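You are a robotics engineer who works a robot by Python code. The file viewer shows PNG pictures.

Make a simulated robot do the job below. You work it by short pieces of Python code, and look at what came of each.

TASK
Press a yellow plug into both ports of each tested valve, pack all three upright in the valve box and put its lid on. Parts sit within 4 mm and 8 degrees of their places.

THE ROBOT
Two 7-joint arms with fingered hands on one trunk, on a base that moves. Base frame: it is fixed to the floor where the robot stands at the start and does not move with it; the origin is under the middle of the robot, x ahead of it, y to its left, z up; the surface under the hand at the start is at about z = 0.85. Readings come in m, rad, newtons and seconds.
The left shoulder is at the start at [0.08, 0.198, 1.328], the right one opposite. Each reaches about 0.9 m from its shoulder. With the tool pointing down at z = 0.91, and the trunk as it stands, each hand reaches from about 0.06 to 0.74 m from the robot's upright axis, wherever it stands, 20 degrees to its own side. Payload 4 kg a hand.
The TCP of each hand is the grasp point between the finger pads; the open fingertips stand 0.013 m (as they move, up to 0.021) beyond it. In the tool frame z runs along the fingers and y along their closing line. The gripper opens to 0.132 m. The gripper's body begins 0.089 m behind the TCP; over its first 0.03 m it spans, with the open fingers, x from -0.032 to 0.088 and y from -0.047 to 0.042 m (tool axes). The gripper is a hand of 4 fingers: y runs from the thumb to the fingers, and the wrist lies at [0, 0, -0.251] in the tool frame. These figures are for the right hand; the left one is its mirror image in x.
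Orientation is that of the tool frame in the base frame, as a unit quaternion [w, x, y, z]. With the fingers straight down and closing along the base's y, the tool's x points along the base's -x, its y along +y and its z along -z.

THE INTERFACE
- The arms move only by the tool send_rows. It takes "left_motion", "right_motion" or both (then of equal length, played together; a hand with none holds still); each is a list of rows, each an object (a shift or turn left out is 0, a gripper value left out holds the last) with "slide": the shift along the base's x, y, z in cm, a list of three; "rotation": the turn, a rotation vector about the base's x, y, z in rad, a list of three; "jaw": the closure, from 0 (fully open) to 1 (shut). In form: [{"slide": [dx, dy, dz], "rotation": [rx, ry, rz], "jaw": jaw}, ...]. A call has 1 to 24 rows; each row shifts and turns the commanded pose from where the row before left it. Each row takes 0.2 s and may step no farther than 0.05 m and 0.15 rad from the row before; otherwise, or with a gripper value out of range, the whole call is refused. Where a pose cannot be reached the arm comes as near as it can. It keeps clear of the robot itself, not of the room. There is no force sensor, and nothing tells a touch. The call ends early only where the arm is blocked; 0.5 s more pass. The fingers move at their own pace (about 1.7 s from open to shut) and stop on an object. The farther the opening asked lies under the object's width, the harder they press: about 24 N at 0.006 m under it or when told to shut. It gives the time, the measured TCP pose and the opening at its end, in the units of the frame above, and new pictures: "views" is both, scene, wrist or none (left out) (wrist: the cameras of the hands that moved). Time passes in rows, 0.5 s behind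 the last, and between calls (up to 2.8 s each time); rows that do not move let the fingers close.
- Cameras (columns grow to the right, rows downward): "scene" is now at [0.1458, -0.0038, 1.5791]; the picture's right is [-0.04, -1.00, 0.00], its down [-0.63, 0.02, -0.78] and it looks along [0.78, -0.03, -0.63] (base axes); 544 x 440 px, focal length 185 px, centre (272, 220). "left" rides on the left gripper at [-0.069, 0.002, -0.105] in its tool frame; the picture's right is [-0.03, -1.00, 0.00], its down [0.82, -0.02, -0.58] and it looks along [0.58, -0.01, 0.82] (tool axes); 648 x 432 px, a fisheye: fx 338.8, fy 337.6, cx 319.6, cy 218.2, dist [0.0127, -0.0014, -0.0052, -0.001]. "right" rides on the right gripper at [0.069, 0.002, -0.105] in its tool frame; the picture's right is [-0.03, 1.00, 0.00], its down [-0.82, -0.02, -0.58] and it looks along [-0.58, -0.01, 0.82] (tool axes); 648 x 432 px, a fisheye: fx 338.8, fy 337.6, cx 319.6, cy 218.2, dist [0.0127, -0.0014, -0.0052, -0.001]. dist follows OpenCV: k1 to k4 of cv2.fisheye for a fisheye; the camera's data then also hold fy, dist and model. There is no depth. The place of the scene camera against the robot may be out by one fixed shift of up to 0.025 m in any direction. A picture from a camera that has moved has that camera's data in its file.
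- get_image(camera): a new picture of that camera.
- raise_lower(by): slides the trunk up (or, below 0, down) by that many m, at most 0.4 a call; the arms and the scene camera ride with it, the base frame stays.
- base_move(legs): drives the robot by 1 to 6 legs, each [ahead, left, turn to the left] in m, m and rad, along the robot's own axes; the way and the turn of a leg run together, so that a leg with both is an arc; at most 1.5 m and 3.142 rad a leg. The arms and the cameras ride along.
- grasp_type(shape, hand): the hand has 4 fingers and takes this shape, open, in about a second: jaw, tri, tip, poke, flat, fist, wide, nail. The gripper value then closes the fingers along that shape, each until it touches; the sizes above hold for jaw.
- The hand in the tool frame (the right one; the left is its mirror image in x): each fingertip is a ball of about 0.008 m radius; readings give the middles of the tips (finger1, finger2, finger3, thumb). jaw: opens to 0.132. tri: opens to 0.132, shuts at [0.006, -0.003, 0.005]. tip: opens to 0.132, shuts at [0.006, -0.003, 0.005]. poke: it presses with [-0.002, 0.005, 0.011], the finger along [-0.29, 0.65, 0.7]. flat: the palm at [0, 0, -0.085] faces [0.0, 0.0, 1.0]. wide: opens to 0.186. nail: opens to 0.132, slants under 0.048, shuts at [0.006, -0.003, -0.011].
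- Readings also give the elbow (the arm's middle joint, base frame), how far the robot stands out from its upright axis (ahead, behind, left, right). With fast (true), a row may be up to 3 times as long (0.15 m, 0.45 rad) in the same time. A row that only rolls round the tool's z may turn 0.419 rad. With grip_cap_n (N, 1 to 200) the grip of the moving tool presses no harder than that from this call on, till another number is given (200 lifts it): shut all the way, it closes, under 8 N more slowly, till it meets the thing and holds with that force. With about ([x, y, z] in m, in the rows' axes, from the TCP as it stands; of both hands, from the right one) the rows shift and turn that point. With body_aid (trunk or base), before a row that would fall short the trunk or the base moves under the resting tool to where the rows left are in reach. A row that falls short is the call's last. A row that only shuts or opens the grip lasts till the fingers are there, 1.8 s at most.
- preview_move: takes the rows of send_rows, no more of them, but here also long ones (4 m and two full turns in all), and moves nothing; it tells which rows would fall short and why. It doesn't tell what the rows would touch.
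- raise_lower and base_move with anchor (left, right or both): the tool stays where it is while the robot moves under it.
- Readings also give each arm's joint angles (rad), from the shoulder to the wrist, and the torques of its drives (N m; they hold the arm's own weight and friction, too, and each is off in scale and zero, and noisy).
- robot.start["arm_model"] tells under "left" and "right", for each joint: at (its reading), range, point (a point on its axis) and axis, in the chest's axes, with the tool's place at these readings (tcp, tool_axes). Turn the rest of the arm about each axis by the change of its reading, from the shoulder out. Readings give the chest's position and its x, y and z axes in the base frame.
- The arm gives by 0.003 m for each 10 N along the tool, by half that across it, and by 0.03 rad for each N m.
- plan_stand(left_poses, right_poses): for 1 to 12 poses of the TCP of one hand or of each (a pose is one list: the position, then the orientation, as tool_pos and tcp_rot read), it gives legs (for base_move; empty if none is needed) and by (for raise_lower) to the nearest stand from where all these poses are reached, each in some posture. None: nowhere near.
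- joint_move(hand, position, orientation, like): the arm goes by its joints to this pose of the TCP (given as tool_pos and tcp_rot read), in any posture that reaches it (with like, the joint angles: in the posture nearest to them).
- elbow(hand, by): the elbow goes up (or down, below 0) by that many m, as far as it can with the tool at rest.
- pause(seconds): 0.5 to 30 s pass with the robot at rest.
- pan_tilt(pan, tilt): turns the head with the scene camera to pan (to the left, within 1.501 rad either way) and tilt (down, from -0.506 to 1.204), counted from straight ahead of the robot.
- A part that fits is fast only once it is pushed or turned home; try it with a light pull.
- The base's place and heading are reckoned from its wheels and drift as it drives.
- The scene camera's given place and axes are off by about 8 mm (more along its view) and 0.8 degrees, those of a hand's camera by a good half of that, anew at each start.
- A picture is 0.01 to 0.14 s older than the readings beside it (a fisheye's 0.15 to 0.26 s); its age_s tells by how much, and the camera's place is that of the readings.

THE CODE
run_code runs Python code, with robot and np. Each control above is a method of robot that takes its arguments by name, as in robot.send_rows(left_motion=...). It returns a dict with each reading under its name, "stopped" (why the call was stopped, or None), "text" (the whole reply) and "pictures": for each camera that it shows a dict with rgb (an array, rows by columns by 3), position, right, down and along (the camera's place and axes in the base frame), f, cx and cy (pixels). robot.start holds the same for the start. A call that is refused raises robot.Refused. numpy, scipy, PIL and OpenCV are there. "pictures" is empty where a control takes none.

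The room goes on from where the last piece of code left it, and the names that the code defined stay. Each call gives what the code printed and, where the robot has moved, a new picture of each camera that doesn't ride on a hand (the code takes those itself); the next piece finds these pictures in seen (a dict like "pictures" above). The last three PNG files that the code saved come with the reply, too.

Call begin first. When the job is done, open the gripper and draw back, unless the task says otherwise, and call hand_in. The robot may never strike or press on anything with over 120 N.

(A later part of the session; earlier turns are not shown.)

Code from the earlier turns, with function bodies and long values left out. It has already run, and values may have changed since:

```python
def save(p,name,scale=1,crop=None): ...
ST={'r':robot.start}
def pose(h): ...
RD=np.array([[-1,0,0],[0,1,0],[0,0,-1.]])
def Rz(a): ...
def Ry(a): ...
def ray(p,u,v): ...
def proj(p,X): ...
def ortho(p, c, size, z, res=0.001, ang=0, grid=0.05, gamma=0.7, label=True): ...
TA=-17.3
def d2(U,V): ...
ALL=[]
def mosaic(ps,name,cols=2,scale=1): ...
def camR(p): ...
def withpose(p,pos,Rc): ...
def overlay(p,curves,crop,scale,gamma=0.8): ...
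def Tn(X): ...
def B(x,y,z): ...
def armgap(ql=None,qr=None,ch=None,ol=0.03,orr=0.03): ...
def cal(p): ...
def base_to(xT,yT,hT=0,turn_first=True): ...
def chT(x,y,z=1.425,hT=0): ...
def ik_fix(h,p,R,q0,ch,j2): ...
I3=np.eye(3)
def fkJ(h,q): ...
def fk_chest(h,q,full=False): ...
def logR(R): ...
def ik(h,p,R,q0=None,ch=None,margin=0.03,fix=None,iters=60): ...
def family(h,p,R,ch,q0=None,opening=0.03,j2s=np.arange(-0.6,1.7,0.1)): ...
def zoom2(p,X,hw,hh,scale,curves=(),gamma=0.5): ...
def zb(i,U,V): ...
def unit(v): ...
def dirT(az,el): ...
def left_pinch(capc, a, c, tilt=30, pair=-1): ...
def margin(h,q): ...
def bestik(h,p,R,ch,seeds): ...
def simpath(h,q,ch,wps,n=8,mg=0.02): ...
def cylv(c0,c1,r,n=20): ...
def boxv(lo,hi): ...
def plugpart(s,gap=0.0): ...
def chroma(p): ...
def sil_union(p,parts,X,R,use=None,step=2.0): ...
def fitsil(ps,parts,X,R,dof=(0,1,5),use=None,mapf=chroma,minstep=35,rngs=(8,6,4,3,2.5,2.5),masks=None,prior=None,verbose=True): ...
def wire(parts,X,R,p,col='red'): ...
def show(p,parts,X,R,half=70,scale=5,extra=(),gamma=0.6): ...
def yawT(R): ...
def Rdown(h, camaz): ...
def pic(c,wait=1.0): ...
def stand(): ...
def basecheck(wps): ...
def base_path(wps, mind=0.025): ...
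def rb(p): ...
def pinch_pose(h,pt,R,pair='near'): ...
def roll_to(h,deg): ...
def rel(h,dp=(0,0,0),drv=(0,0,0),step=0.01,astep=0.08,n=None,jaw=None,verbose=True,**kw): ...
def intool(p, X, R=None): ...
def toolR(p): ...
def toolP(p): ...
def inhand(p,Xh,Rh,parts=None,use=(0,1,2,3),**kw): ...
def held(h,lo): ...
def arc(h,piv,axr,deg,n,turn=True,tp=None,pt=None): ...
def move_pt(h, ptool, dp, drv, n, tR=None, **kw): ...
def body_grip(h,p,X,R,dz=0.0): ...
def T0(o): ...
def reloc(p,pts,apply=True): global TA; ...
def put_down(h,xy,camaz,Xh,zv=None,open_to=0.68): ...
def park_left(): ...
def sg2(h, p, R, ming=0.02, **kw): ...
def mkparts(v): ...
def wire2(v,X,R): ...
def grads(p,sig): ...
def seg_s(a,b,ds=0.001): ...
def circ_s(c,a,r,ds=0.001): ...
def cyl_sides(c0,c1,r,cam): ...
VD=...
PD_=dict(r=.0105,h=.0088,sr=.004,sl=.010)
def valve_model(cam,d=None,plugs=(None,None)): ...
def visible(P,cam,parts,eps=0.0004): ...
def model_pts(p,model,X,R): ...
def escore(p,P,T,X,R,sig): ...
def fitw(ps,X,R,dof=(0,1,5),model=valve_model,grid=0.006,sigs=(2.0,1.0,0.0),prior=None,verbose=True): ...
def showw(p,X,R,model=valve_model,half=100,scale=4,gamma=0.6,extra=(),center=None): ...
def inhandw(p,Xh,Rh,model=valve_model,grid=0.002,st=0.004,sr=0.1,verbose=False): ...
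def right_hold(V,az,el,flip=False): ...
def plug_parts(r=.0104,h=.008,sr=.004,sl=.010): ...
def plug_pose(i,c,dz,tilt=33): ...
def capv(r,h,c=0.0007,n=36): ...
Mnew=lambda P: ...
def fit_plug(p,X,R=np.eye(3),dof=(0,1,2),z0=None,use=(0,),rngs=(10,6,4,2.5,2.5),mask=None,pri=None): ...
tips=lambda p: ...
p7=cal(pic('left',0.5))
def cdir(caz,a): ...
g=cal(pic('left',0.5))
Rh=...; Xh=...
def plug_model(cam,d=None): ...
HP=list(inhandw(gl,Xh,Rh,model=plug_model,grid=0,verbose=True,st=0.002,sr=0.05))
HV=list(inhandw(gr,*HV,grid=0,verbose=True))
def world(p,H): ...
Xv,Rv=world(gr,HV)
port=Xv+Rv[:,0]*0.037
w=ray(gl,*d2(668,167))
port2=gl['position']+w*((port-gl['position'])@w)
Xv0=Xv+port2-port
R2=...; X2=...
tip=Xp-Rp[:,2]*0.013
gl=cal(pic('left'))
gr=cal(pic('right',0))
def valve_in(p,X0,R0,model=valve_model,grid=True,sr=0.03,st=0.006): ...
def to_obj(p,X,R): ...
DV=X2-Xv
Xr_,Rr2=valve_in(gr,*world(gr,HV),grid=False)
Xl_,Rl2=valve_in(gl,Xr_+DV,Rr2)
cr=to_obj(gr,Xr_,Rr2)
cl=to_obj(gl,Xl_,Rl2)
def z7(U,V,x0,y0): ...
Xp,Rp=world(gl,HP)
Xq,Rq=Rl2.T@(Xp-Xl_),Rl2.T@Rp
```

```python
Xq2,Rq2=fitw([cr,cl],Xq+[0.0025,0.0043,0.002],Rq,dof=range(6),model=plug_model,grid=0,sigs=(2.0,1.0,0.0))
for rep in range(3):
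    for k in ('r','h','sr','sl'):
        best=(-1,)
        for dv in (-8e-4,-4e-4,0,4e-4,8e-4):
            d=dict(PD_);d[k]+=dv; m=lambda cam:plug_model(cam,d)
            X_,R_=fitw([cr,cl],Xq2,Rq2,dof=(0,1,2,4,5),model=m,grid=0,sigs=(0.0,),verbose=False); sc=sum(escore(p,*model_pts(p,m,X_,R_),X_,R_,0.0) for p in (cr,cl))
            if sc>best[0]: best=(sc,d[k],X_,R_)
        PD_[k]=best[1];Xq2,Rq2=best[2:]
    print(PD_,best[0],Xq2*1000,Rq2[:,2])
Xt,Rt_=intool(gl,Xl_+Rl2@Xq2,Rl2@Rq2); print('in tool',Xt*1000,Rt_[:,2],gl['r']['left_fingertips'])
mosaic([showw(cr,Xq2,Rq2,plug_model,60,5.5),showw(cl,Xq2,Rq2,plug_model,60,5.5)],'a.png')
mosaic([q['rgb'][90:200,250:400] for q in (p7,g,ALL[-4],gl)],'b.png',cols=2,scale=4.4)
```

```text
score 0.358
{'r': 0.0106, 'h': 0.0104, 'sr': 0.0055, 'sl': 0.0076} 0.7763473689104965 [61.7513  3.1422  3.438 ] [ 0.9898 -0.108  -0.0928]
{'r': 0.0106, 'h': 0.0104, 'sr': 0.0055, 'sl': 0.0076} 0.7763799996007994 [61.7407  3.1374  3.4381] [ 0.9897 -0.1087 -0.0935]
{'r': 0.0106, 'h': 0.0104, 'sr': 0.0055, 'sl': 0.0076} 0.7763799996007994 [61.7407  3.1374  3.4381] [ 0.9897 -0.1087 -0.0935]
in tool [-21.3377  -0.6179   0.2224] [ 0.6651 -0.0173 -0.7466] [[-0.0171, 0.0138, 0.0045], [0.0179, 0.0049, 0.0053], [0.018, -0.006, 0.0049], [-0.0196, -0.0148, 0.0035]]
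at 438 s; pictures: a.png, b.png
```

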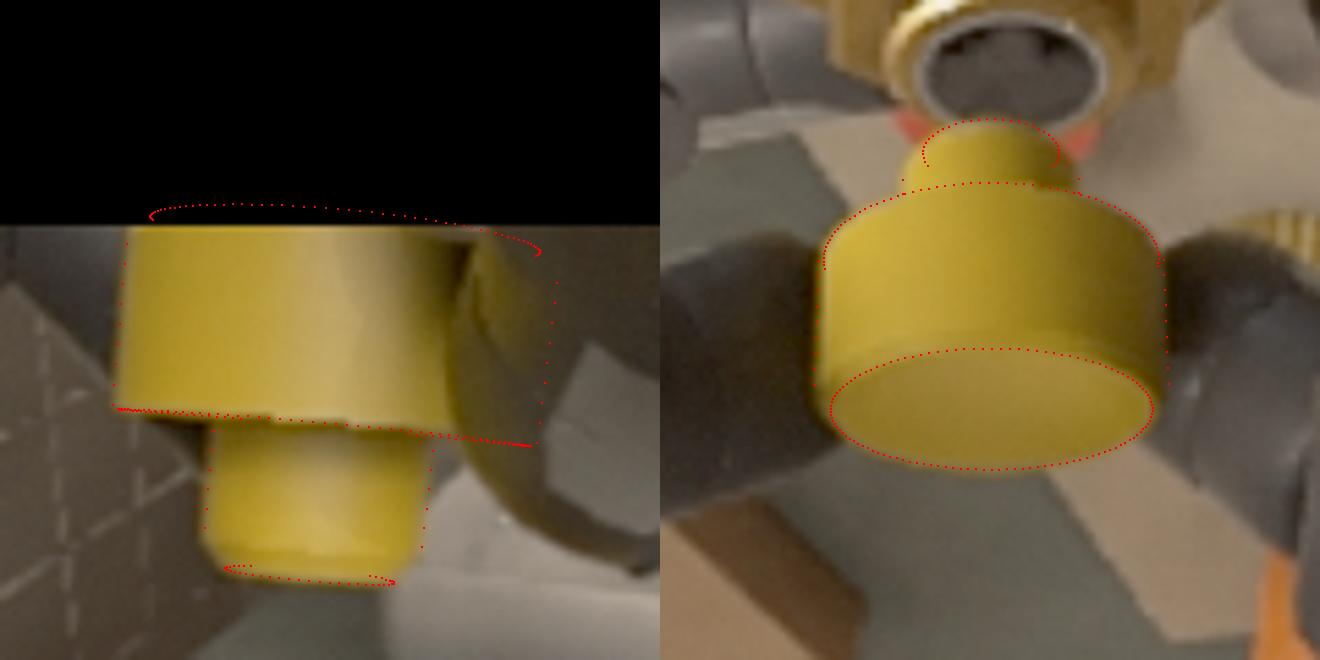

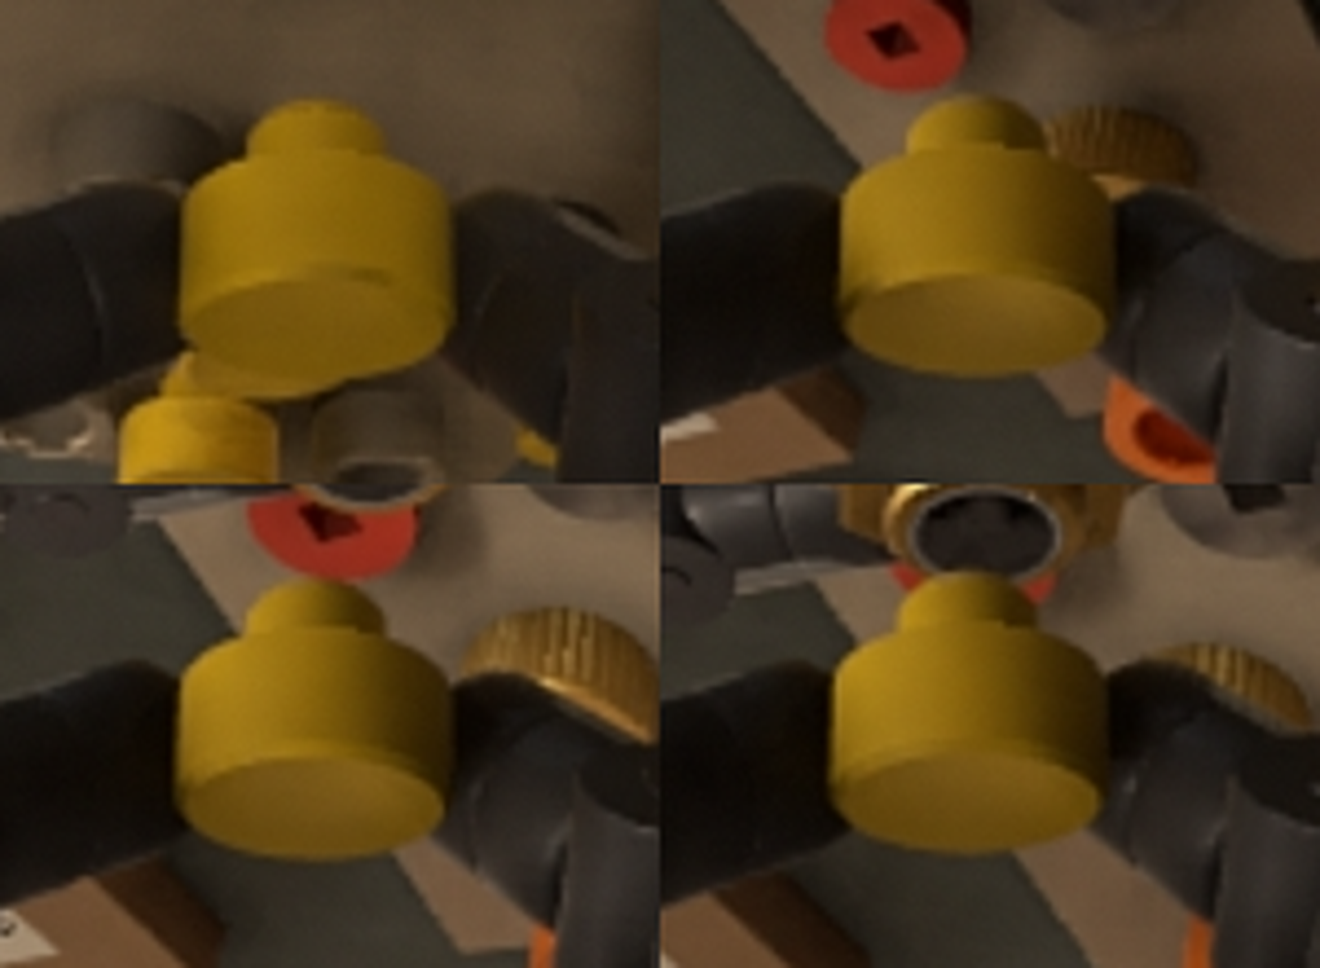

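```python
PP=[capv(.0106,.0104,.001),np.vstack([cylv((0,0,0),(0,0,-.0052-.0064),.0056,20),cylv((0,0,0),(0,0,-.0052-.0076),.0043,20)])]
TIP=PD_['h']/2+PD_['sl']
HP=[Xt,Rt_]; DV=Xl_-Xr_
def measure(s=1,plugs=(None,None),use_right=True,wait=0.5,grid=True):
    global HV,HP,DV,gl,gr,cl,cr
    gl=cal(pic('left',wait)); gr=cal(pic('right',0)); m=lambda cam:valve_model(cam,None,plugs)
    Xr,Rr=valve_in(gr,*world(gr,HV),model=m,grid=False); HV=list(intool(gr,Xr,Rr))
    Xl,Rl=valve_in(gl,Xr+DV,Rr,model=m,grid=grid,st=0.003); DV=Xl-Xr
    cr=to_obj(gr,Xr,Rr); cl=to_obj(gl,Xl,Rl); Xp,Rp=world(gl,HP); Xq,Rq=Rl.T@(Xp-Xl),Rl.T@Rp; X0,R0=Xq.copy(),Rq.copy()
    Xq,Rq=fitw([cr,cl] if use_right else [cl],Xq,Rq,dof=range(6),model=plug_model,grid=0,sigs=(1.5,1.0,0.0,0.0) if use_right else (1.0,0.0,0.0),prior=lambda X,R:0.003*(np.sum((logR(R@R0.T)/0.1)**2)+np.sum(((X-X0)/0.004)**2)))
    HP=list(intool(gl,Xl+Rl@Xq,Rl@Rq)); tip=Xq-Rq[:,2]*TIP
    print('DV',(DV*1000).round(1),'valve in hand',(HV[0]*1000).round(1),'plug in hand',(HP[0]*1000).round(1),HP[1][:,2].round(3),'| tip-port',((tip-[s*0.037,0,0])*1000).round(2),'axis',Rq[:,2].round(3),'open',gl['r']['left_opening'])
    mosaic([showw(cr,Xq,Rq,plug_model,60,5.5,center=[s*.043,0,0]),showw(cl,Xq,Rq,plug_model,60,5.5,center=[s*.043,0,0]),showw(cr,np.zeros(3),I3,m,60,5.5,center=[s*.043,0,0]),showw(cl,np.zeros(3),I3,m,60,5.5,center=[s*.043,0,0])],'a.png')
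    return Xq,Rq,Rl
def align(Xq,Rq,Rl,gap,s=1,rot=True,n=None,**kw):
    tip=Xq-Rq[:,2]*TIP; ax=np.array([s,0,0.]); c=np.cross(Rq[:,2],ax); drv=Rl@c*(1 if rot else 0)
    dp=Rl@(ax*(0.037+gap)-tip); n=n or max(2,int(np.ceil(max(np.linalg.norm(dp)/0.004,np.linalg.norm(drv)/0.04))))
    return move_pt('left',HP[0]-HP[1][:,2]*TIP,dp,drv,n,tR=toolR(gl),**kw)
align(Xq2,Rq2,Rl2,0.004,grip_cap_n=8)
M=measure()
```

```text
score 0.327
score 0.283
score 0.413
DV [ 5.3 -0.1 -2.5] valve in hand [-0.2  1.1  2.3] plug in hand [-21.   -0.5   0.6] [ 0.658  0.014 -0.753] | tip-port [5.68 0.84 0.17] axis [ 0.999 -0.027  0.019] open 0.0104
at 441 s; pictures: scene, a.png
```

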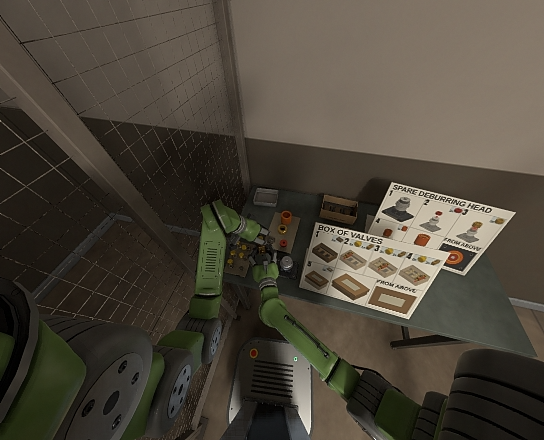

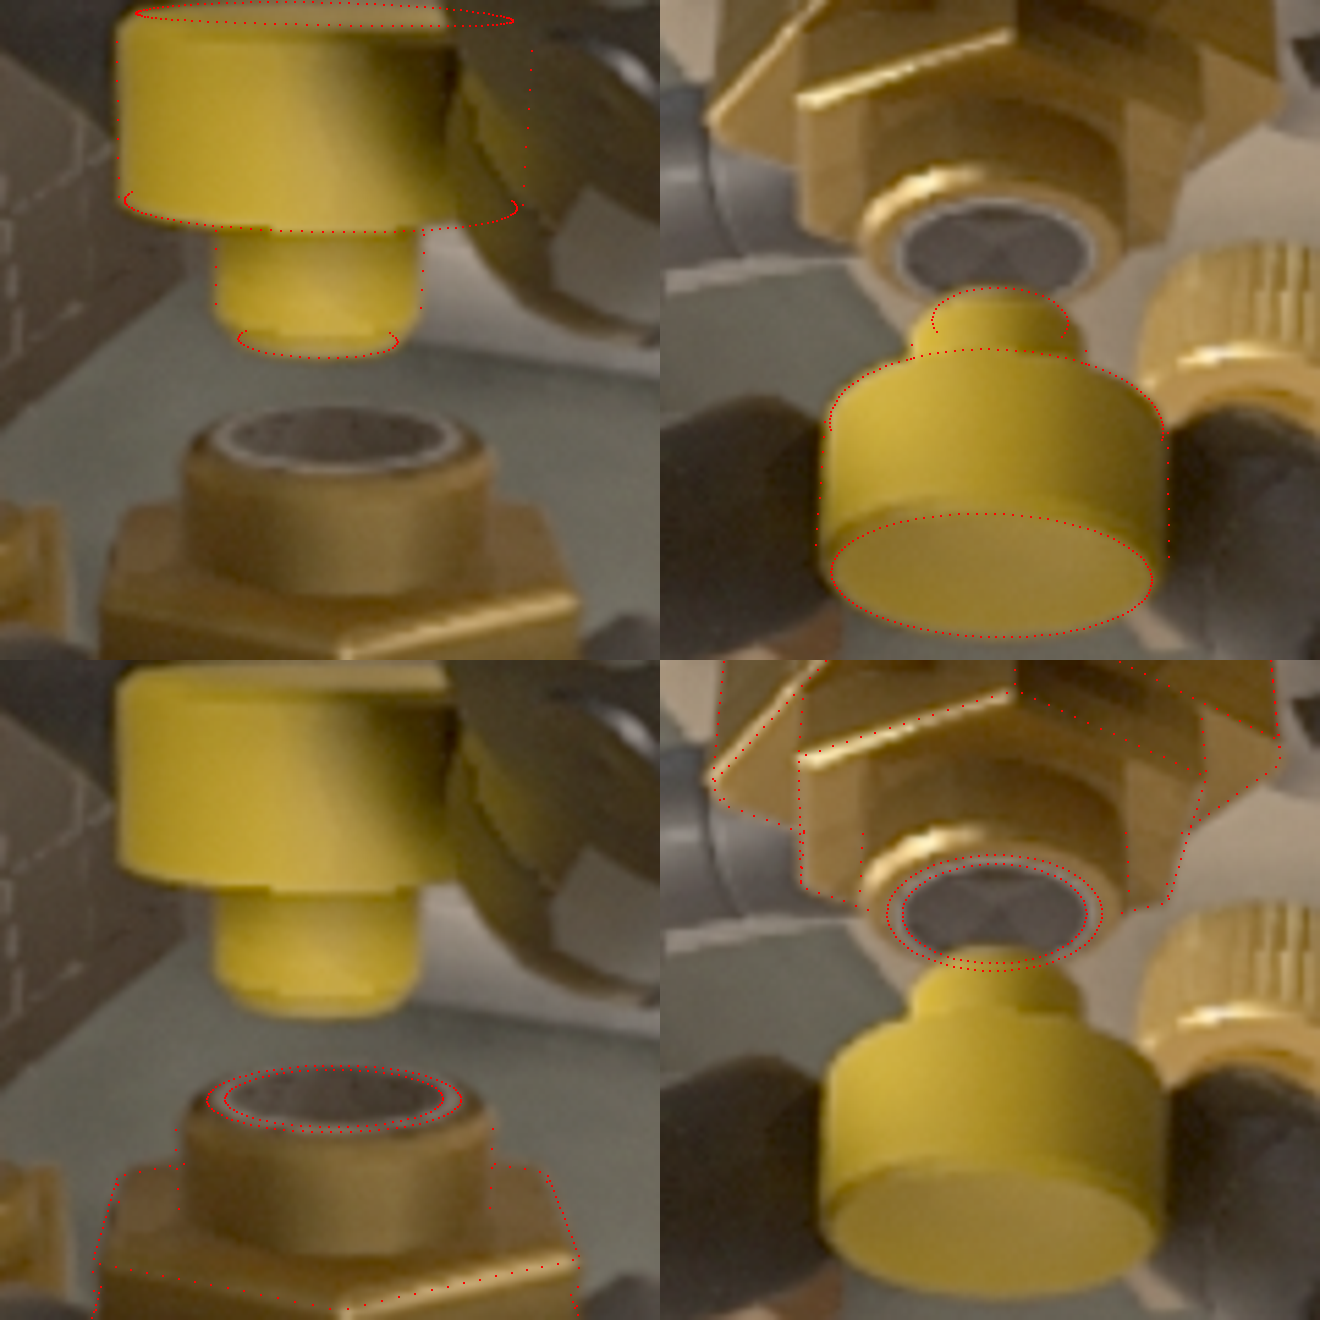

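```python
align(*M,0.002); M=measure(grid=False)
tip=M[0]-M[1][:,2]*TIP
if np.hypot(tip[1],tip[2])<0.0009:
    align(*M,0.0012,rot=False); rel('left',M[2]@[-0.0045,0,0],step=0.0012); M=measure(grid=False)
```

```text
left hand would fall short: row 1 (row 1: joint 5 at its end (1 is at the shoulder); short by 0.004 m and 0.035 rad; another posture of the arm reaches the last pose; with body_aid the robot looks for a place from which the rows are in reach)
NOT MOVED
score 0.328
score 0.283
score 0.414
DV [ 5.2 -0.2 -2.5] valve in hand [-0.2  1.2  2.3] plug in hand [-21.   -0.4   0.6] [ 0.657  0.012 -0.754] | tip-port [5.73 0.81 0.2 ] axis [ 1.    -0.026  0.018] open 0.0104
left hand would fall short: row 1 (row 1: joint 5 at its end (1 is at the shoulder); short by 0.004 m and 0.017 rad; another posture of the arm reaches the last pose; with body_aid the robot looks for a place from which the rows are in reach)
NOT MOVED
SHORT: ['left hand out of reach, approached as far as the arm can: row 1 (row 1: joint 5 at its end (1 is at the shoulder); short by 0.003 m and 0.017 rad)']
left T [0.6319 0.3596 1.026 ] moved-cmd mm [0.8 0.1 4.4] open 0.0104 t 441.6
score 0.332
score 0.281
score 0.413
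DV [ 5.1 -0.2 -2.5] valve in hand [-0.2  1.2  2.3] plug in hand [-21.1  -0.5   0.6] [ 0.658  0.013 -0.753] | tip-port [5.73 0.82 0.19] axis [ 0.999 -0.028  0.017] open 0.0104
at 442 s; pictures: scene, a.png
```

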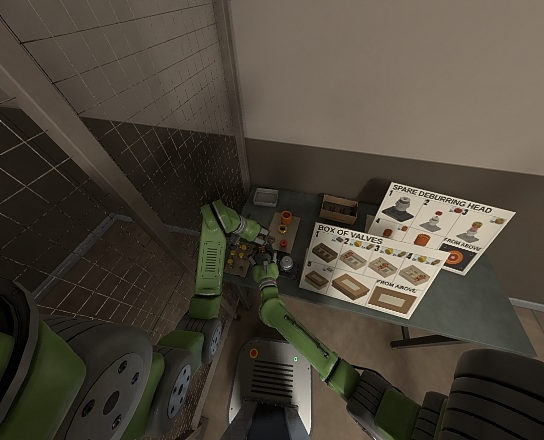

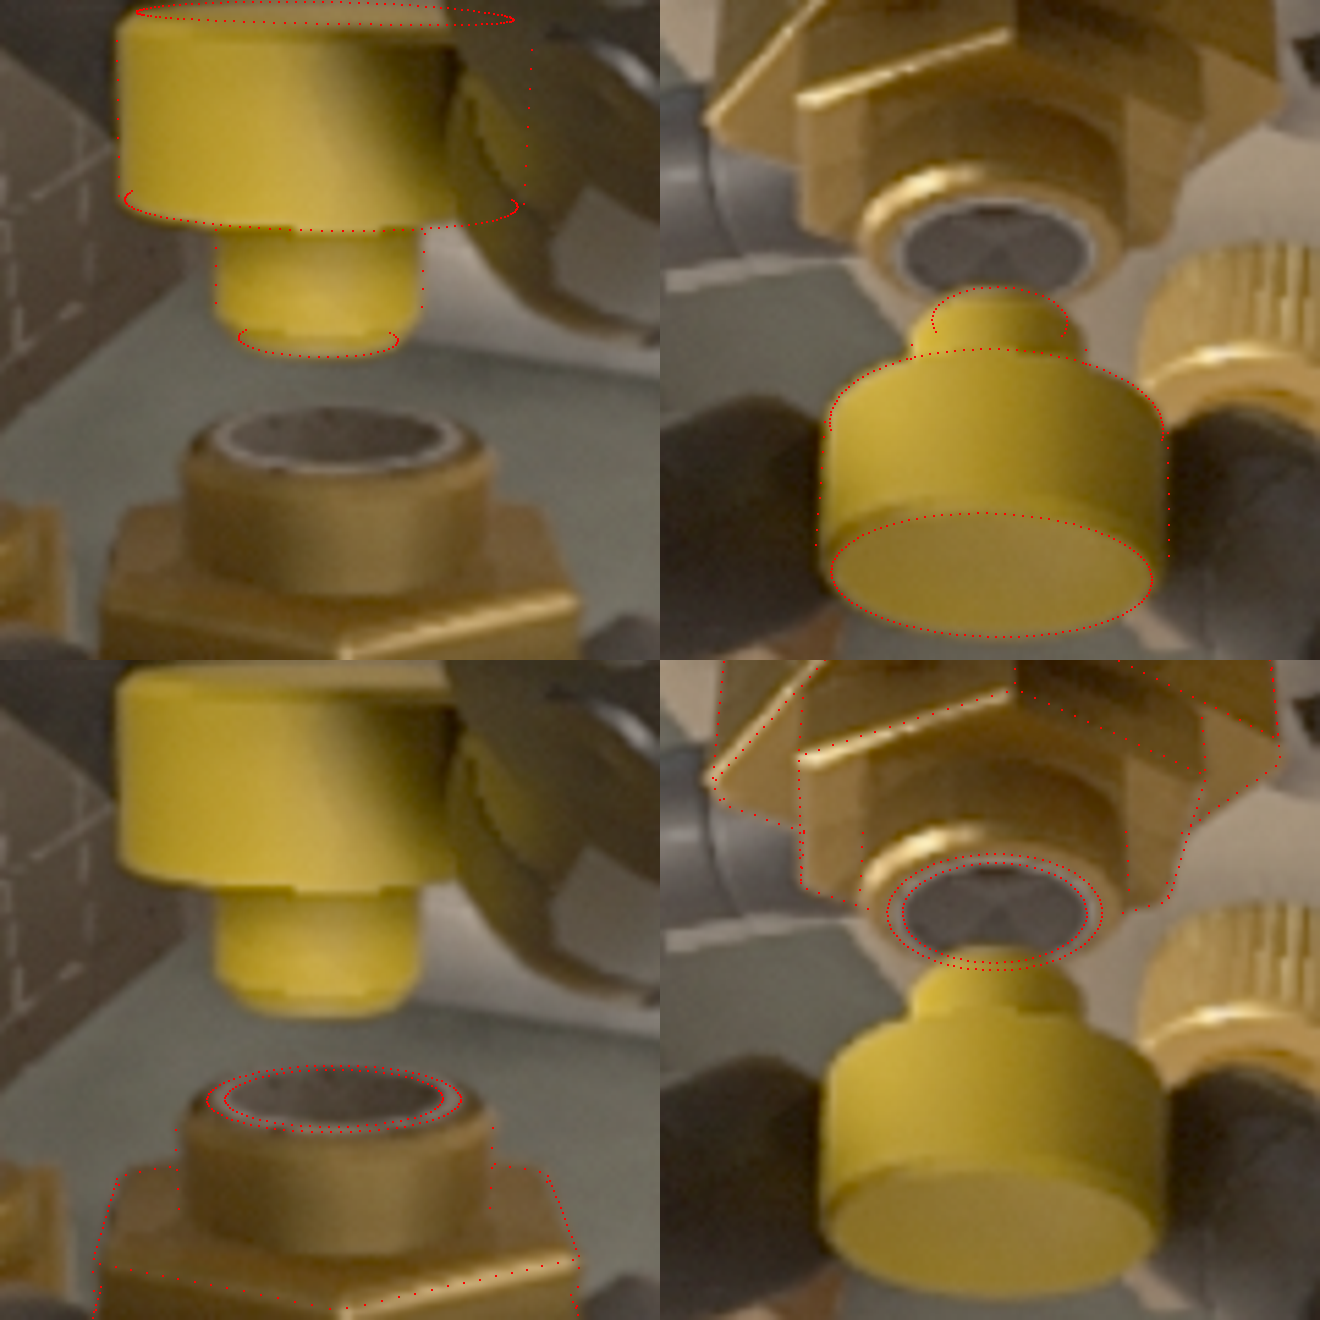

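```python
print(ST['r']['left_joint angles'])
move_pt('left',HP[0]-HP[1][:,2]*TIP,M[2]@[0.003,0,0],M[2]@[np.radians(18),0,0],8,tR=toolR(gl))
print(ST['r']['left_joint angles'],armgap(ol=0.015,orr=0.025))
M=measure()
```

```text
[0.0, -0.051, 0.291, 1.908, 2.855, 2.149, 0.365]
[-0.12, -0.096, 0.298, 1.986, 2.658, 2.061, 0.737] (0.02, 'finger', 'finger')
score 0.325
score 0.261
score 0.427
DV [ 4.9 -0.3 -2.4] valve in hand [-0.2  1.2  2.4] plug in hand [-21.2  -0.4   0.2] [ 0.665  0.006 -0.747] | tip-port [9.4  1.1  0.66] axis [ 1.    -0.027  0.007] open 0.0104
at 445 s; pictures: scene, a.png
```

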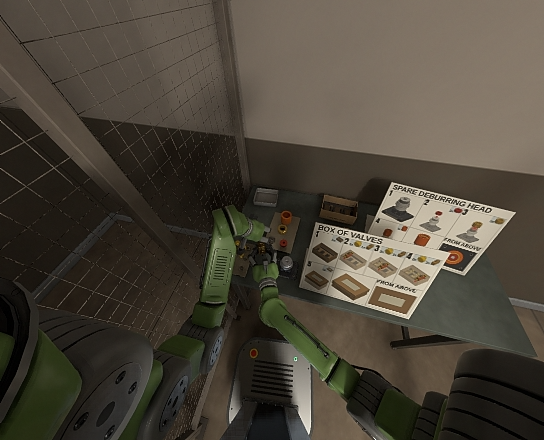

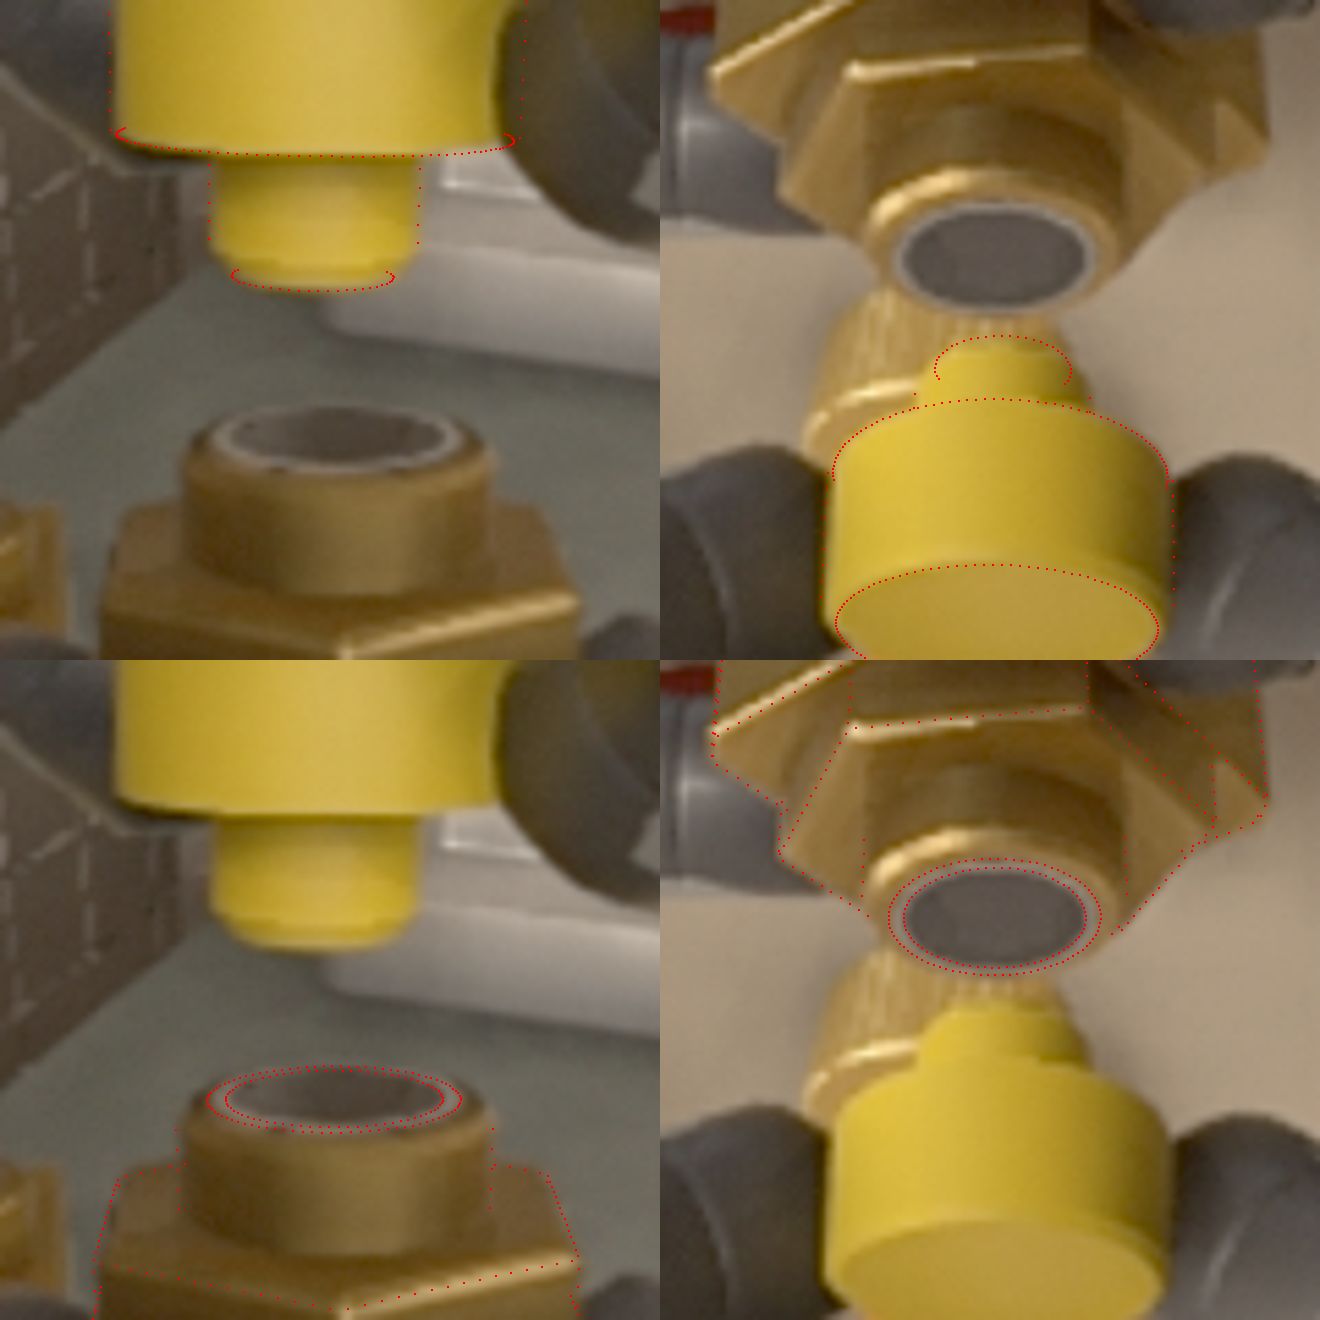

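```python
align(*M,0.002); M=measure(grid=False)
tip=M[0]-M[1][:,2]*TIP
if np.hypot(tip[1],tip[2])<0.001:
    align(*M,0.001,rot=False); rel('left',M[2]@[-0.004,0,0],step=0.001); M=measure(grid=False)
print(ST['r']['left_joint angles'])
```

```text
score 0.328
score 0.224
score 0.408
DV [ 4.3 -0.4 -1.8] valve in hand [-0.2  1.1  2.3] plug in hand [-21.2  -0.5   0.3] [ 0.658  0.011 -0.753] | tip-port [ 1.87 -0.18 -0.98] axis [ 1.    -0.004  0.007] open 0.0104
left T [0.6321 0.3637 1.0182] moved-cmd mm [-0.3  0.8  0.9] open 0.0001 t 448.2
score 0.346
score 0.278
score 0.131
DV [ 6.2  0.3 -2.2] valve in hand [-0.1  1.1  2.2] plug in hand [-18.9  -1.    1.8] [ 0.735 -0.003 -0.678] | tip-port [-1.75 -0.43 -0.47] axis [ 0.994 -0.064 -0.085] open 0.0001
[-0.113, -0.112, 0.272, 1.99, 2.71, 1.997, 0.775]
at 449 s; pictures: scene, a.png
```

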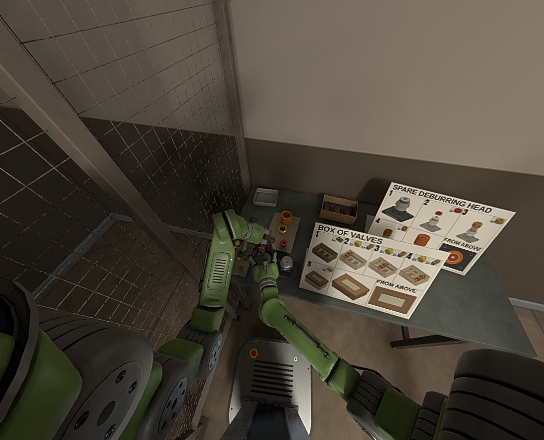

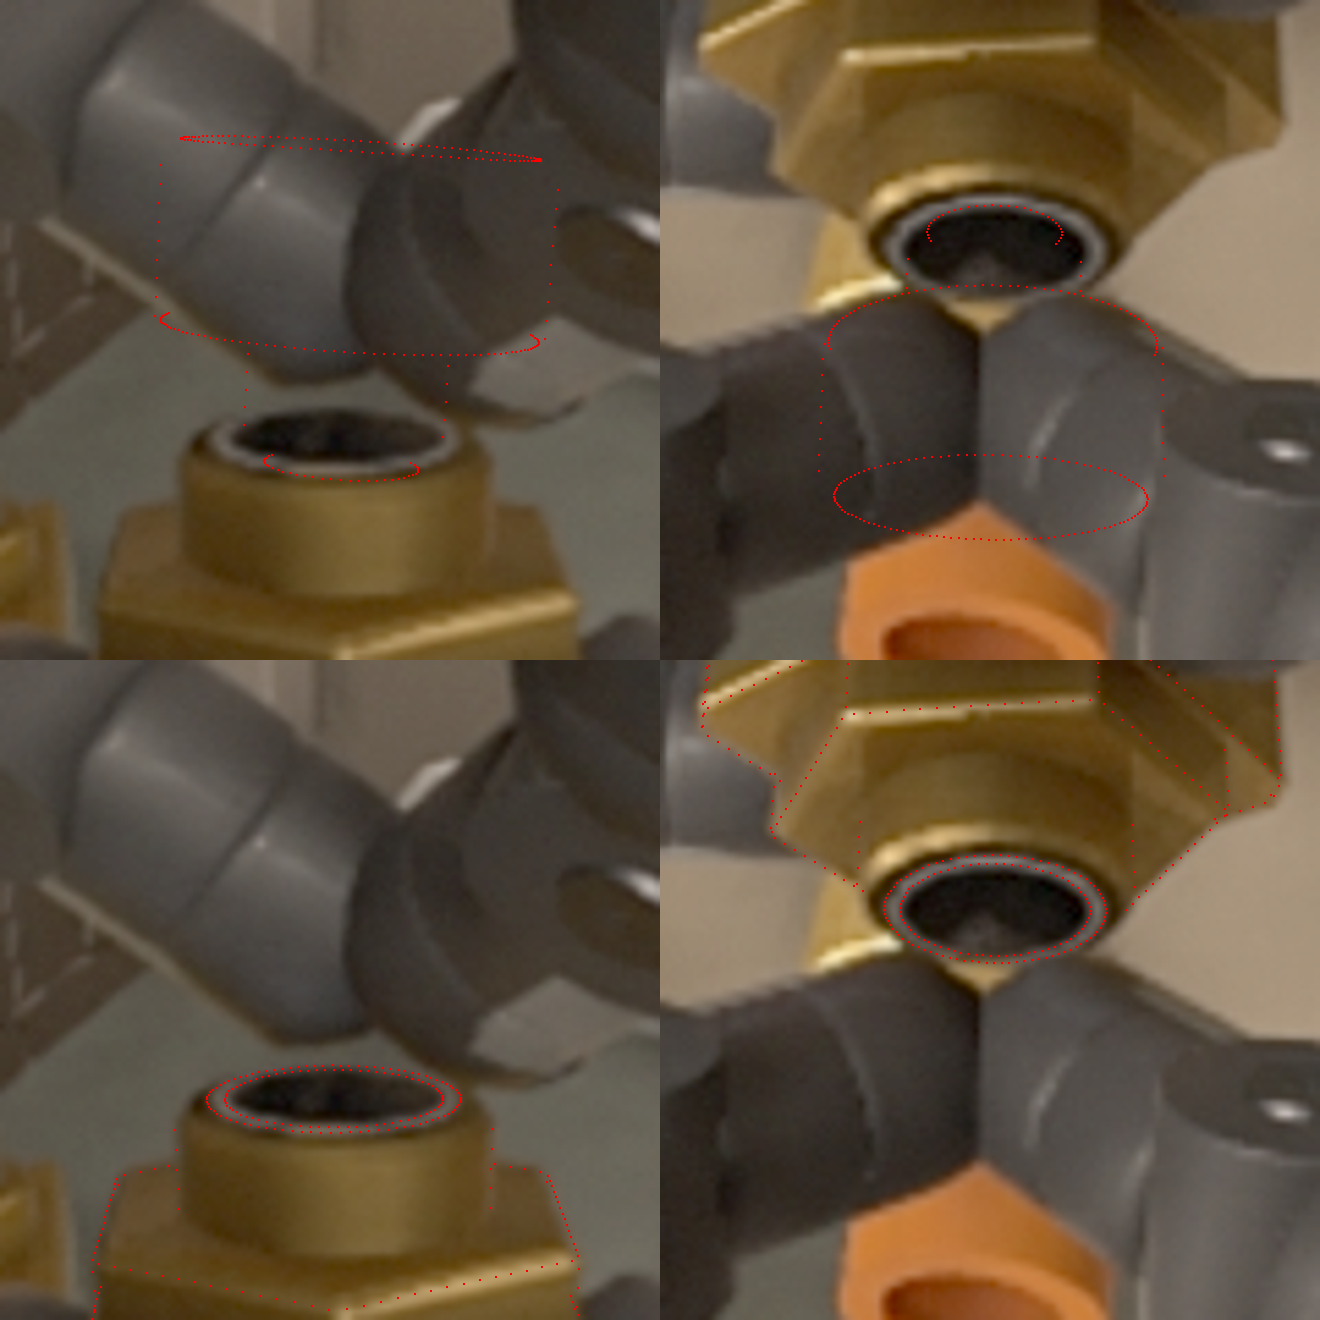

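```python
save(gl,'a.png',1.6); save(gr,'b.png',1.6)
rel('left',M[2]@[0.04,0,0],step=0.02)
sg2('left',B(0.62,0.44,1.2),Rz(TA+5)@Ry(-45)@RD@Rz(-180))
s9=pic('scene',0.5); save(s9,'c.png',4,(150,180,400,440))
```

```text
left T [0.641  0.3667 1.0556] moved-cmd mm [ 1.1 -0.8 -1.7] open 0.0001 t 449.5
left at [0.7222 0.2353 1.2017] err mm [ 0.2651 -0.8073  1.7   ] ang 0.4 open 0.0001 t 451.1
left {}
at 452 s; pictures: scene, a.png, b.png, c.png
```

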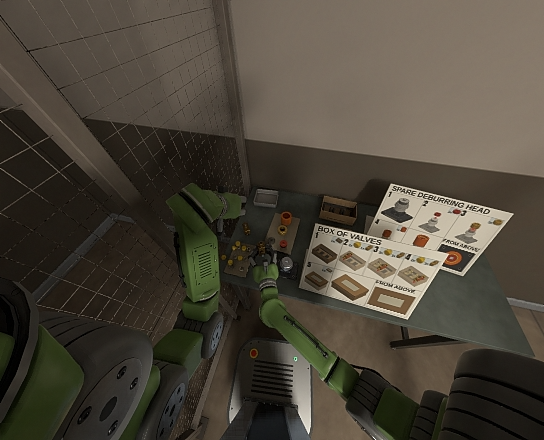

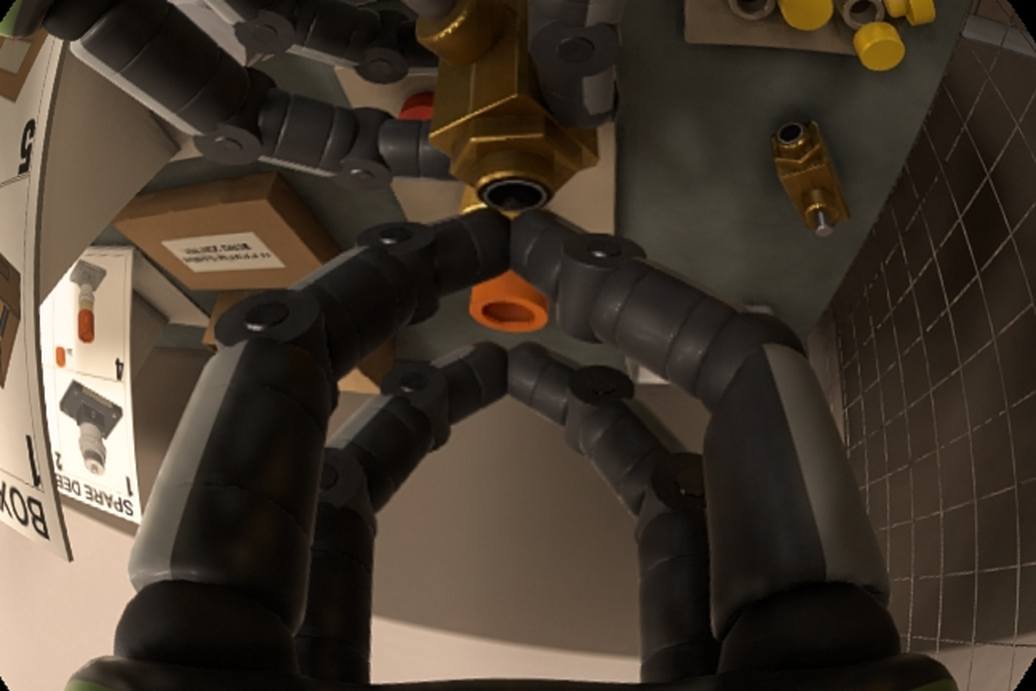

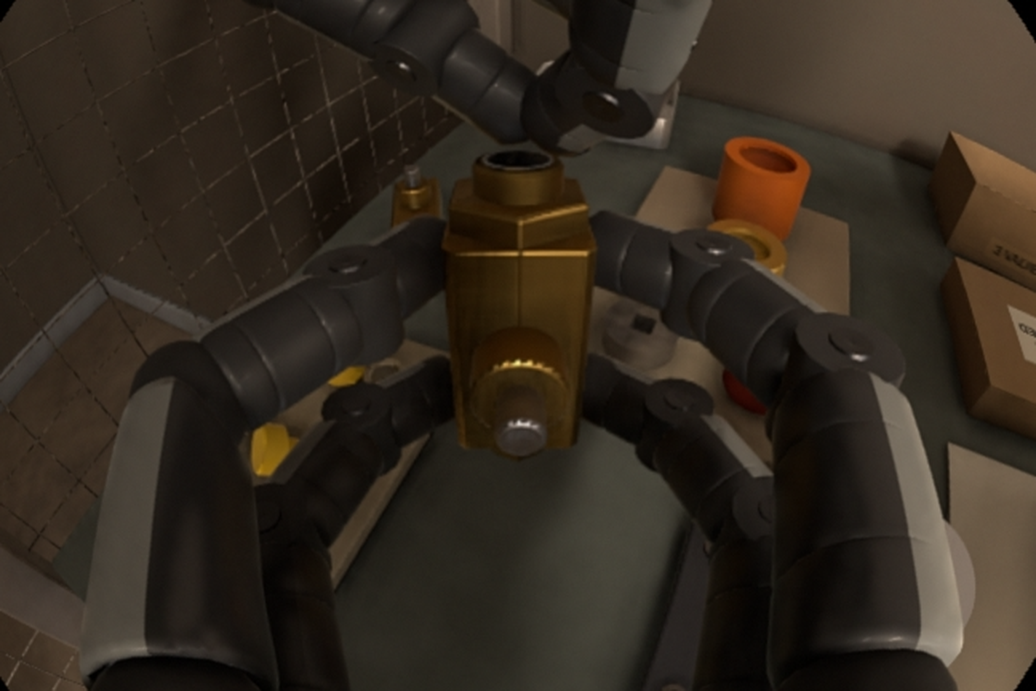

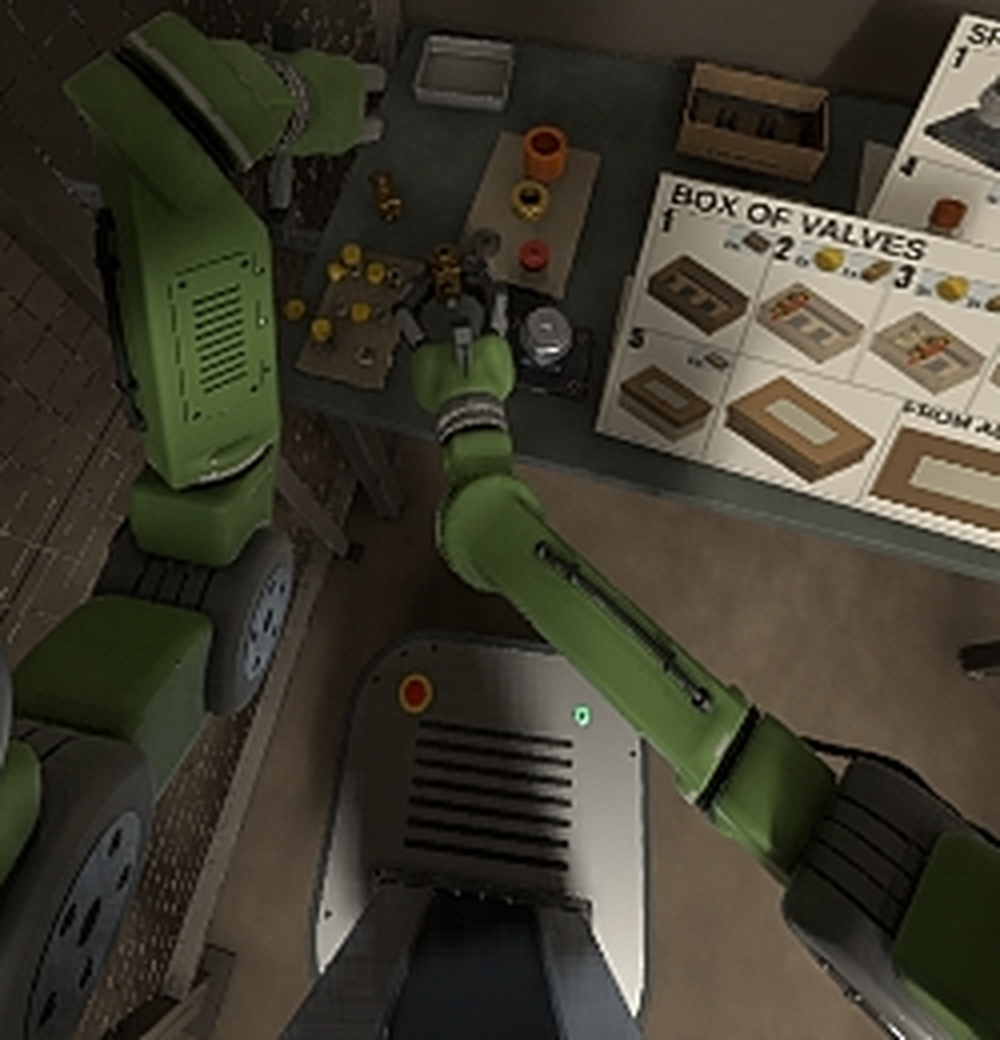

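```python
import inspect
r=sg2('right',*right_hold(B(0.61,0.29,1.03),25,-12),step=0.015); held('right',0.02)
p,R=plug_pose(5,170,0.10); 
r=sg2('left',B(0.60,0.47,1.02),Rz(TA+170)@Ry(25)@RD@Rz(0) if False else R,step=0.03)
print(Tn(pose('left')[0]),ST['r']['left_joint angles'])
pl=cal(pic('left')); save(pl,'a.png',2)
```

```text
right at [0.6647 0.0942 1.0295] err mm [-0.4709 -2.6263 -1.0974] ang 0.49 open 0.0252 t 453.3
right {'sheet1': (0.044, 'finger'), 'head': (0.065, 'finger')}
left at [0.7115 0.2719 1.0181] err mm [-0.346   1.1775 -1.9   ] ang 0.18 open 0.0001 t 455.2
left {'fence': (0.021, 'wrist')}
[0.5993 0.471  1.0181] [0.166, -0.211, 0.278, 2.065, 2.759, 1.958, 0.524]
at 456 s; pictures: scene, a.png
```

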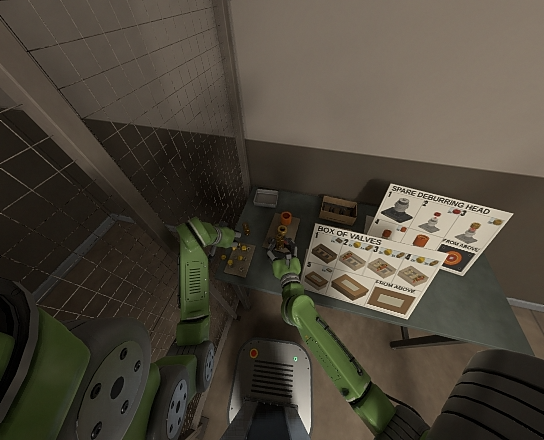

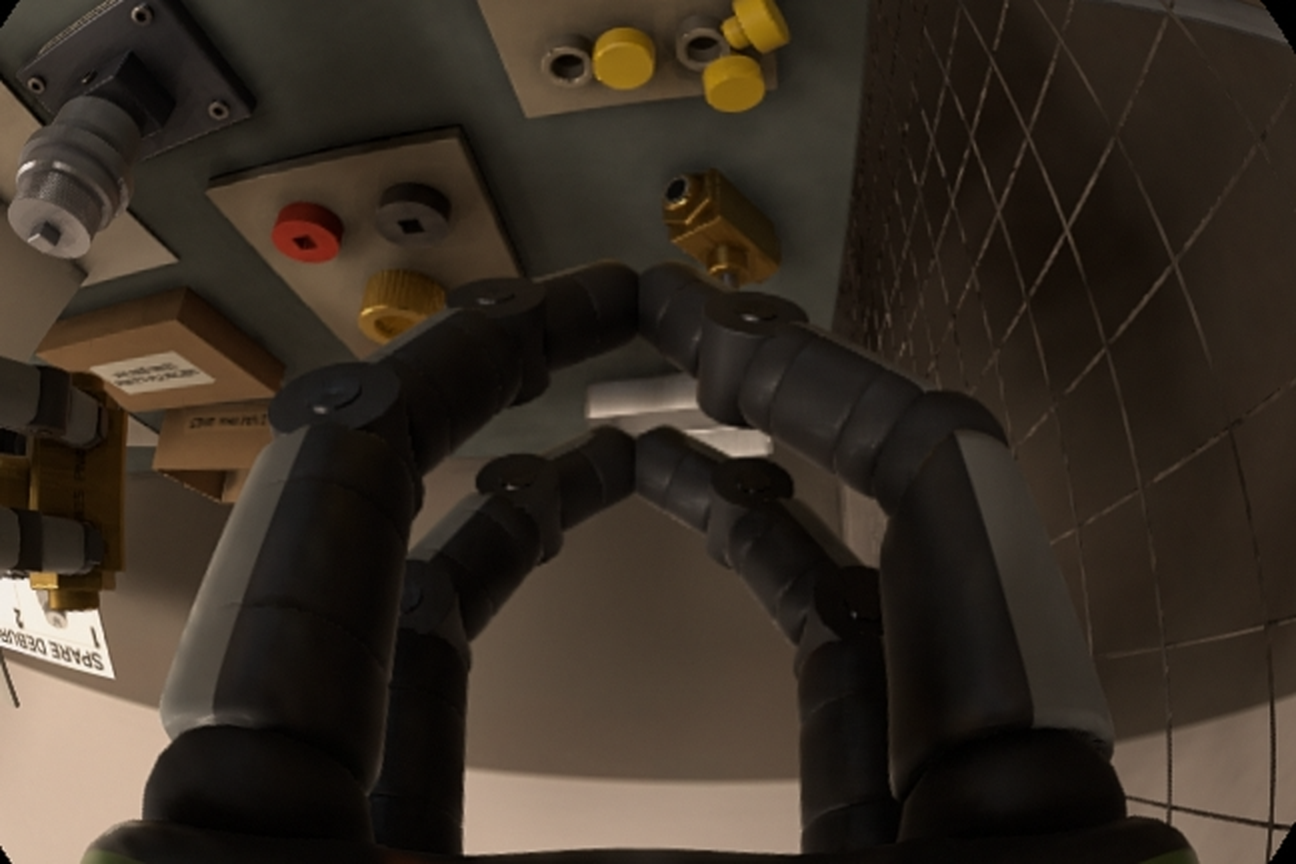

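```python
r=sg2('left',B(0.60,0.46,0.98),Rdown('left',170),step=0.03)
print(Tn(pose('left')[0]),ST['r']['left_joint angles'])
pl=cal(pic('left')); save(pl,'a.png',2)
save(ortho(pl,(Tn(B(0,0,0))*0+ (Rz(-TA)@B(0.585,0.48,0)))[:2],(0.2,0.2),0.868,res=0.0002,ang=TA,grid=None),'b.png')
```

```text
left at [0.7094 0.2596 0.9795] err mm [ 0.5512 -1.5823 -0.5   ] ang 0.15 open 0.0001 t 457.6
left {'fence': (0.07, 'wrist')}
[0.601  0.4587 0.9795] [-0.017, 0.031, 0.511, 1.473, 1.991, 2.702, 0.113]
at 459 s; pictures: scene, a.png, b.png
```

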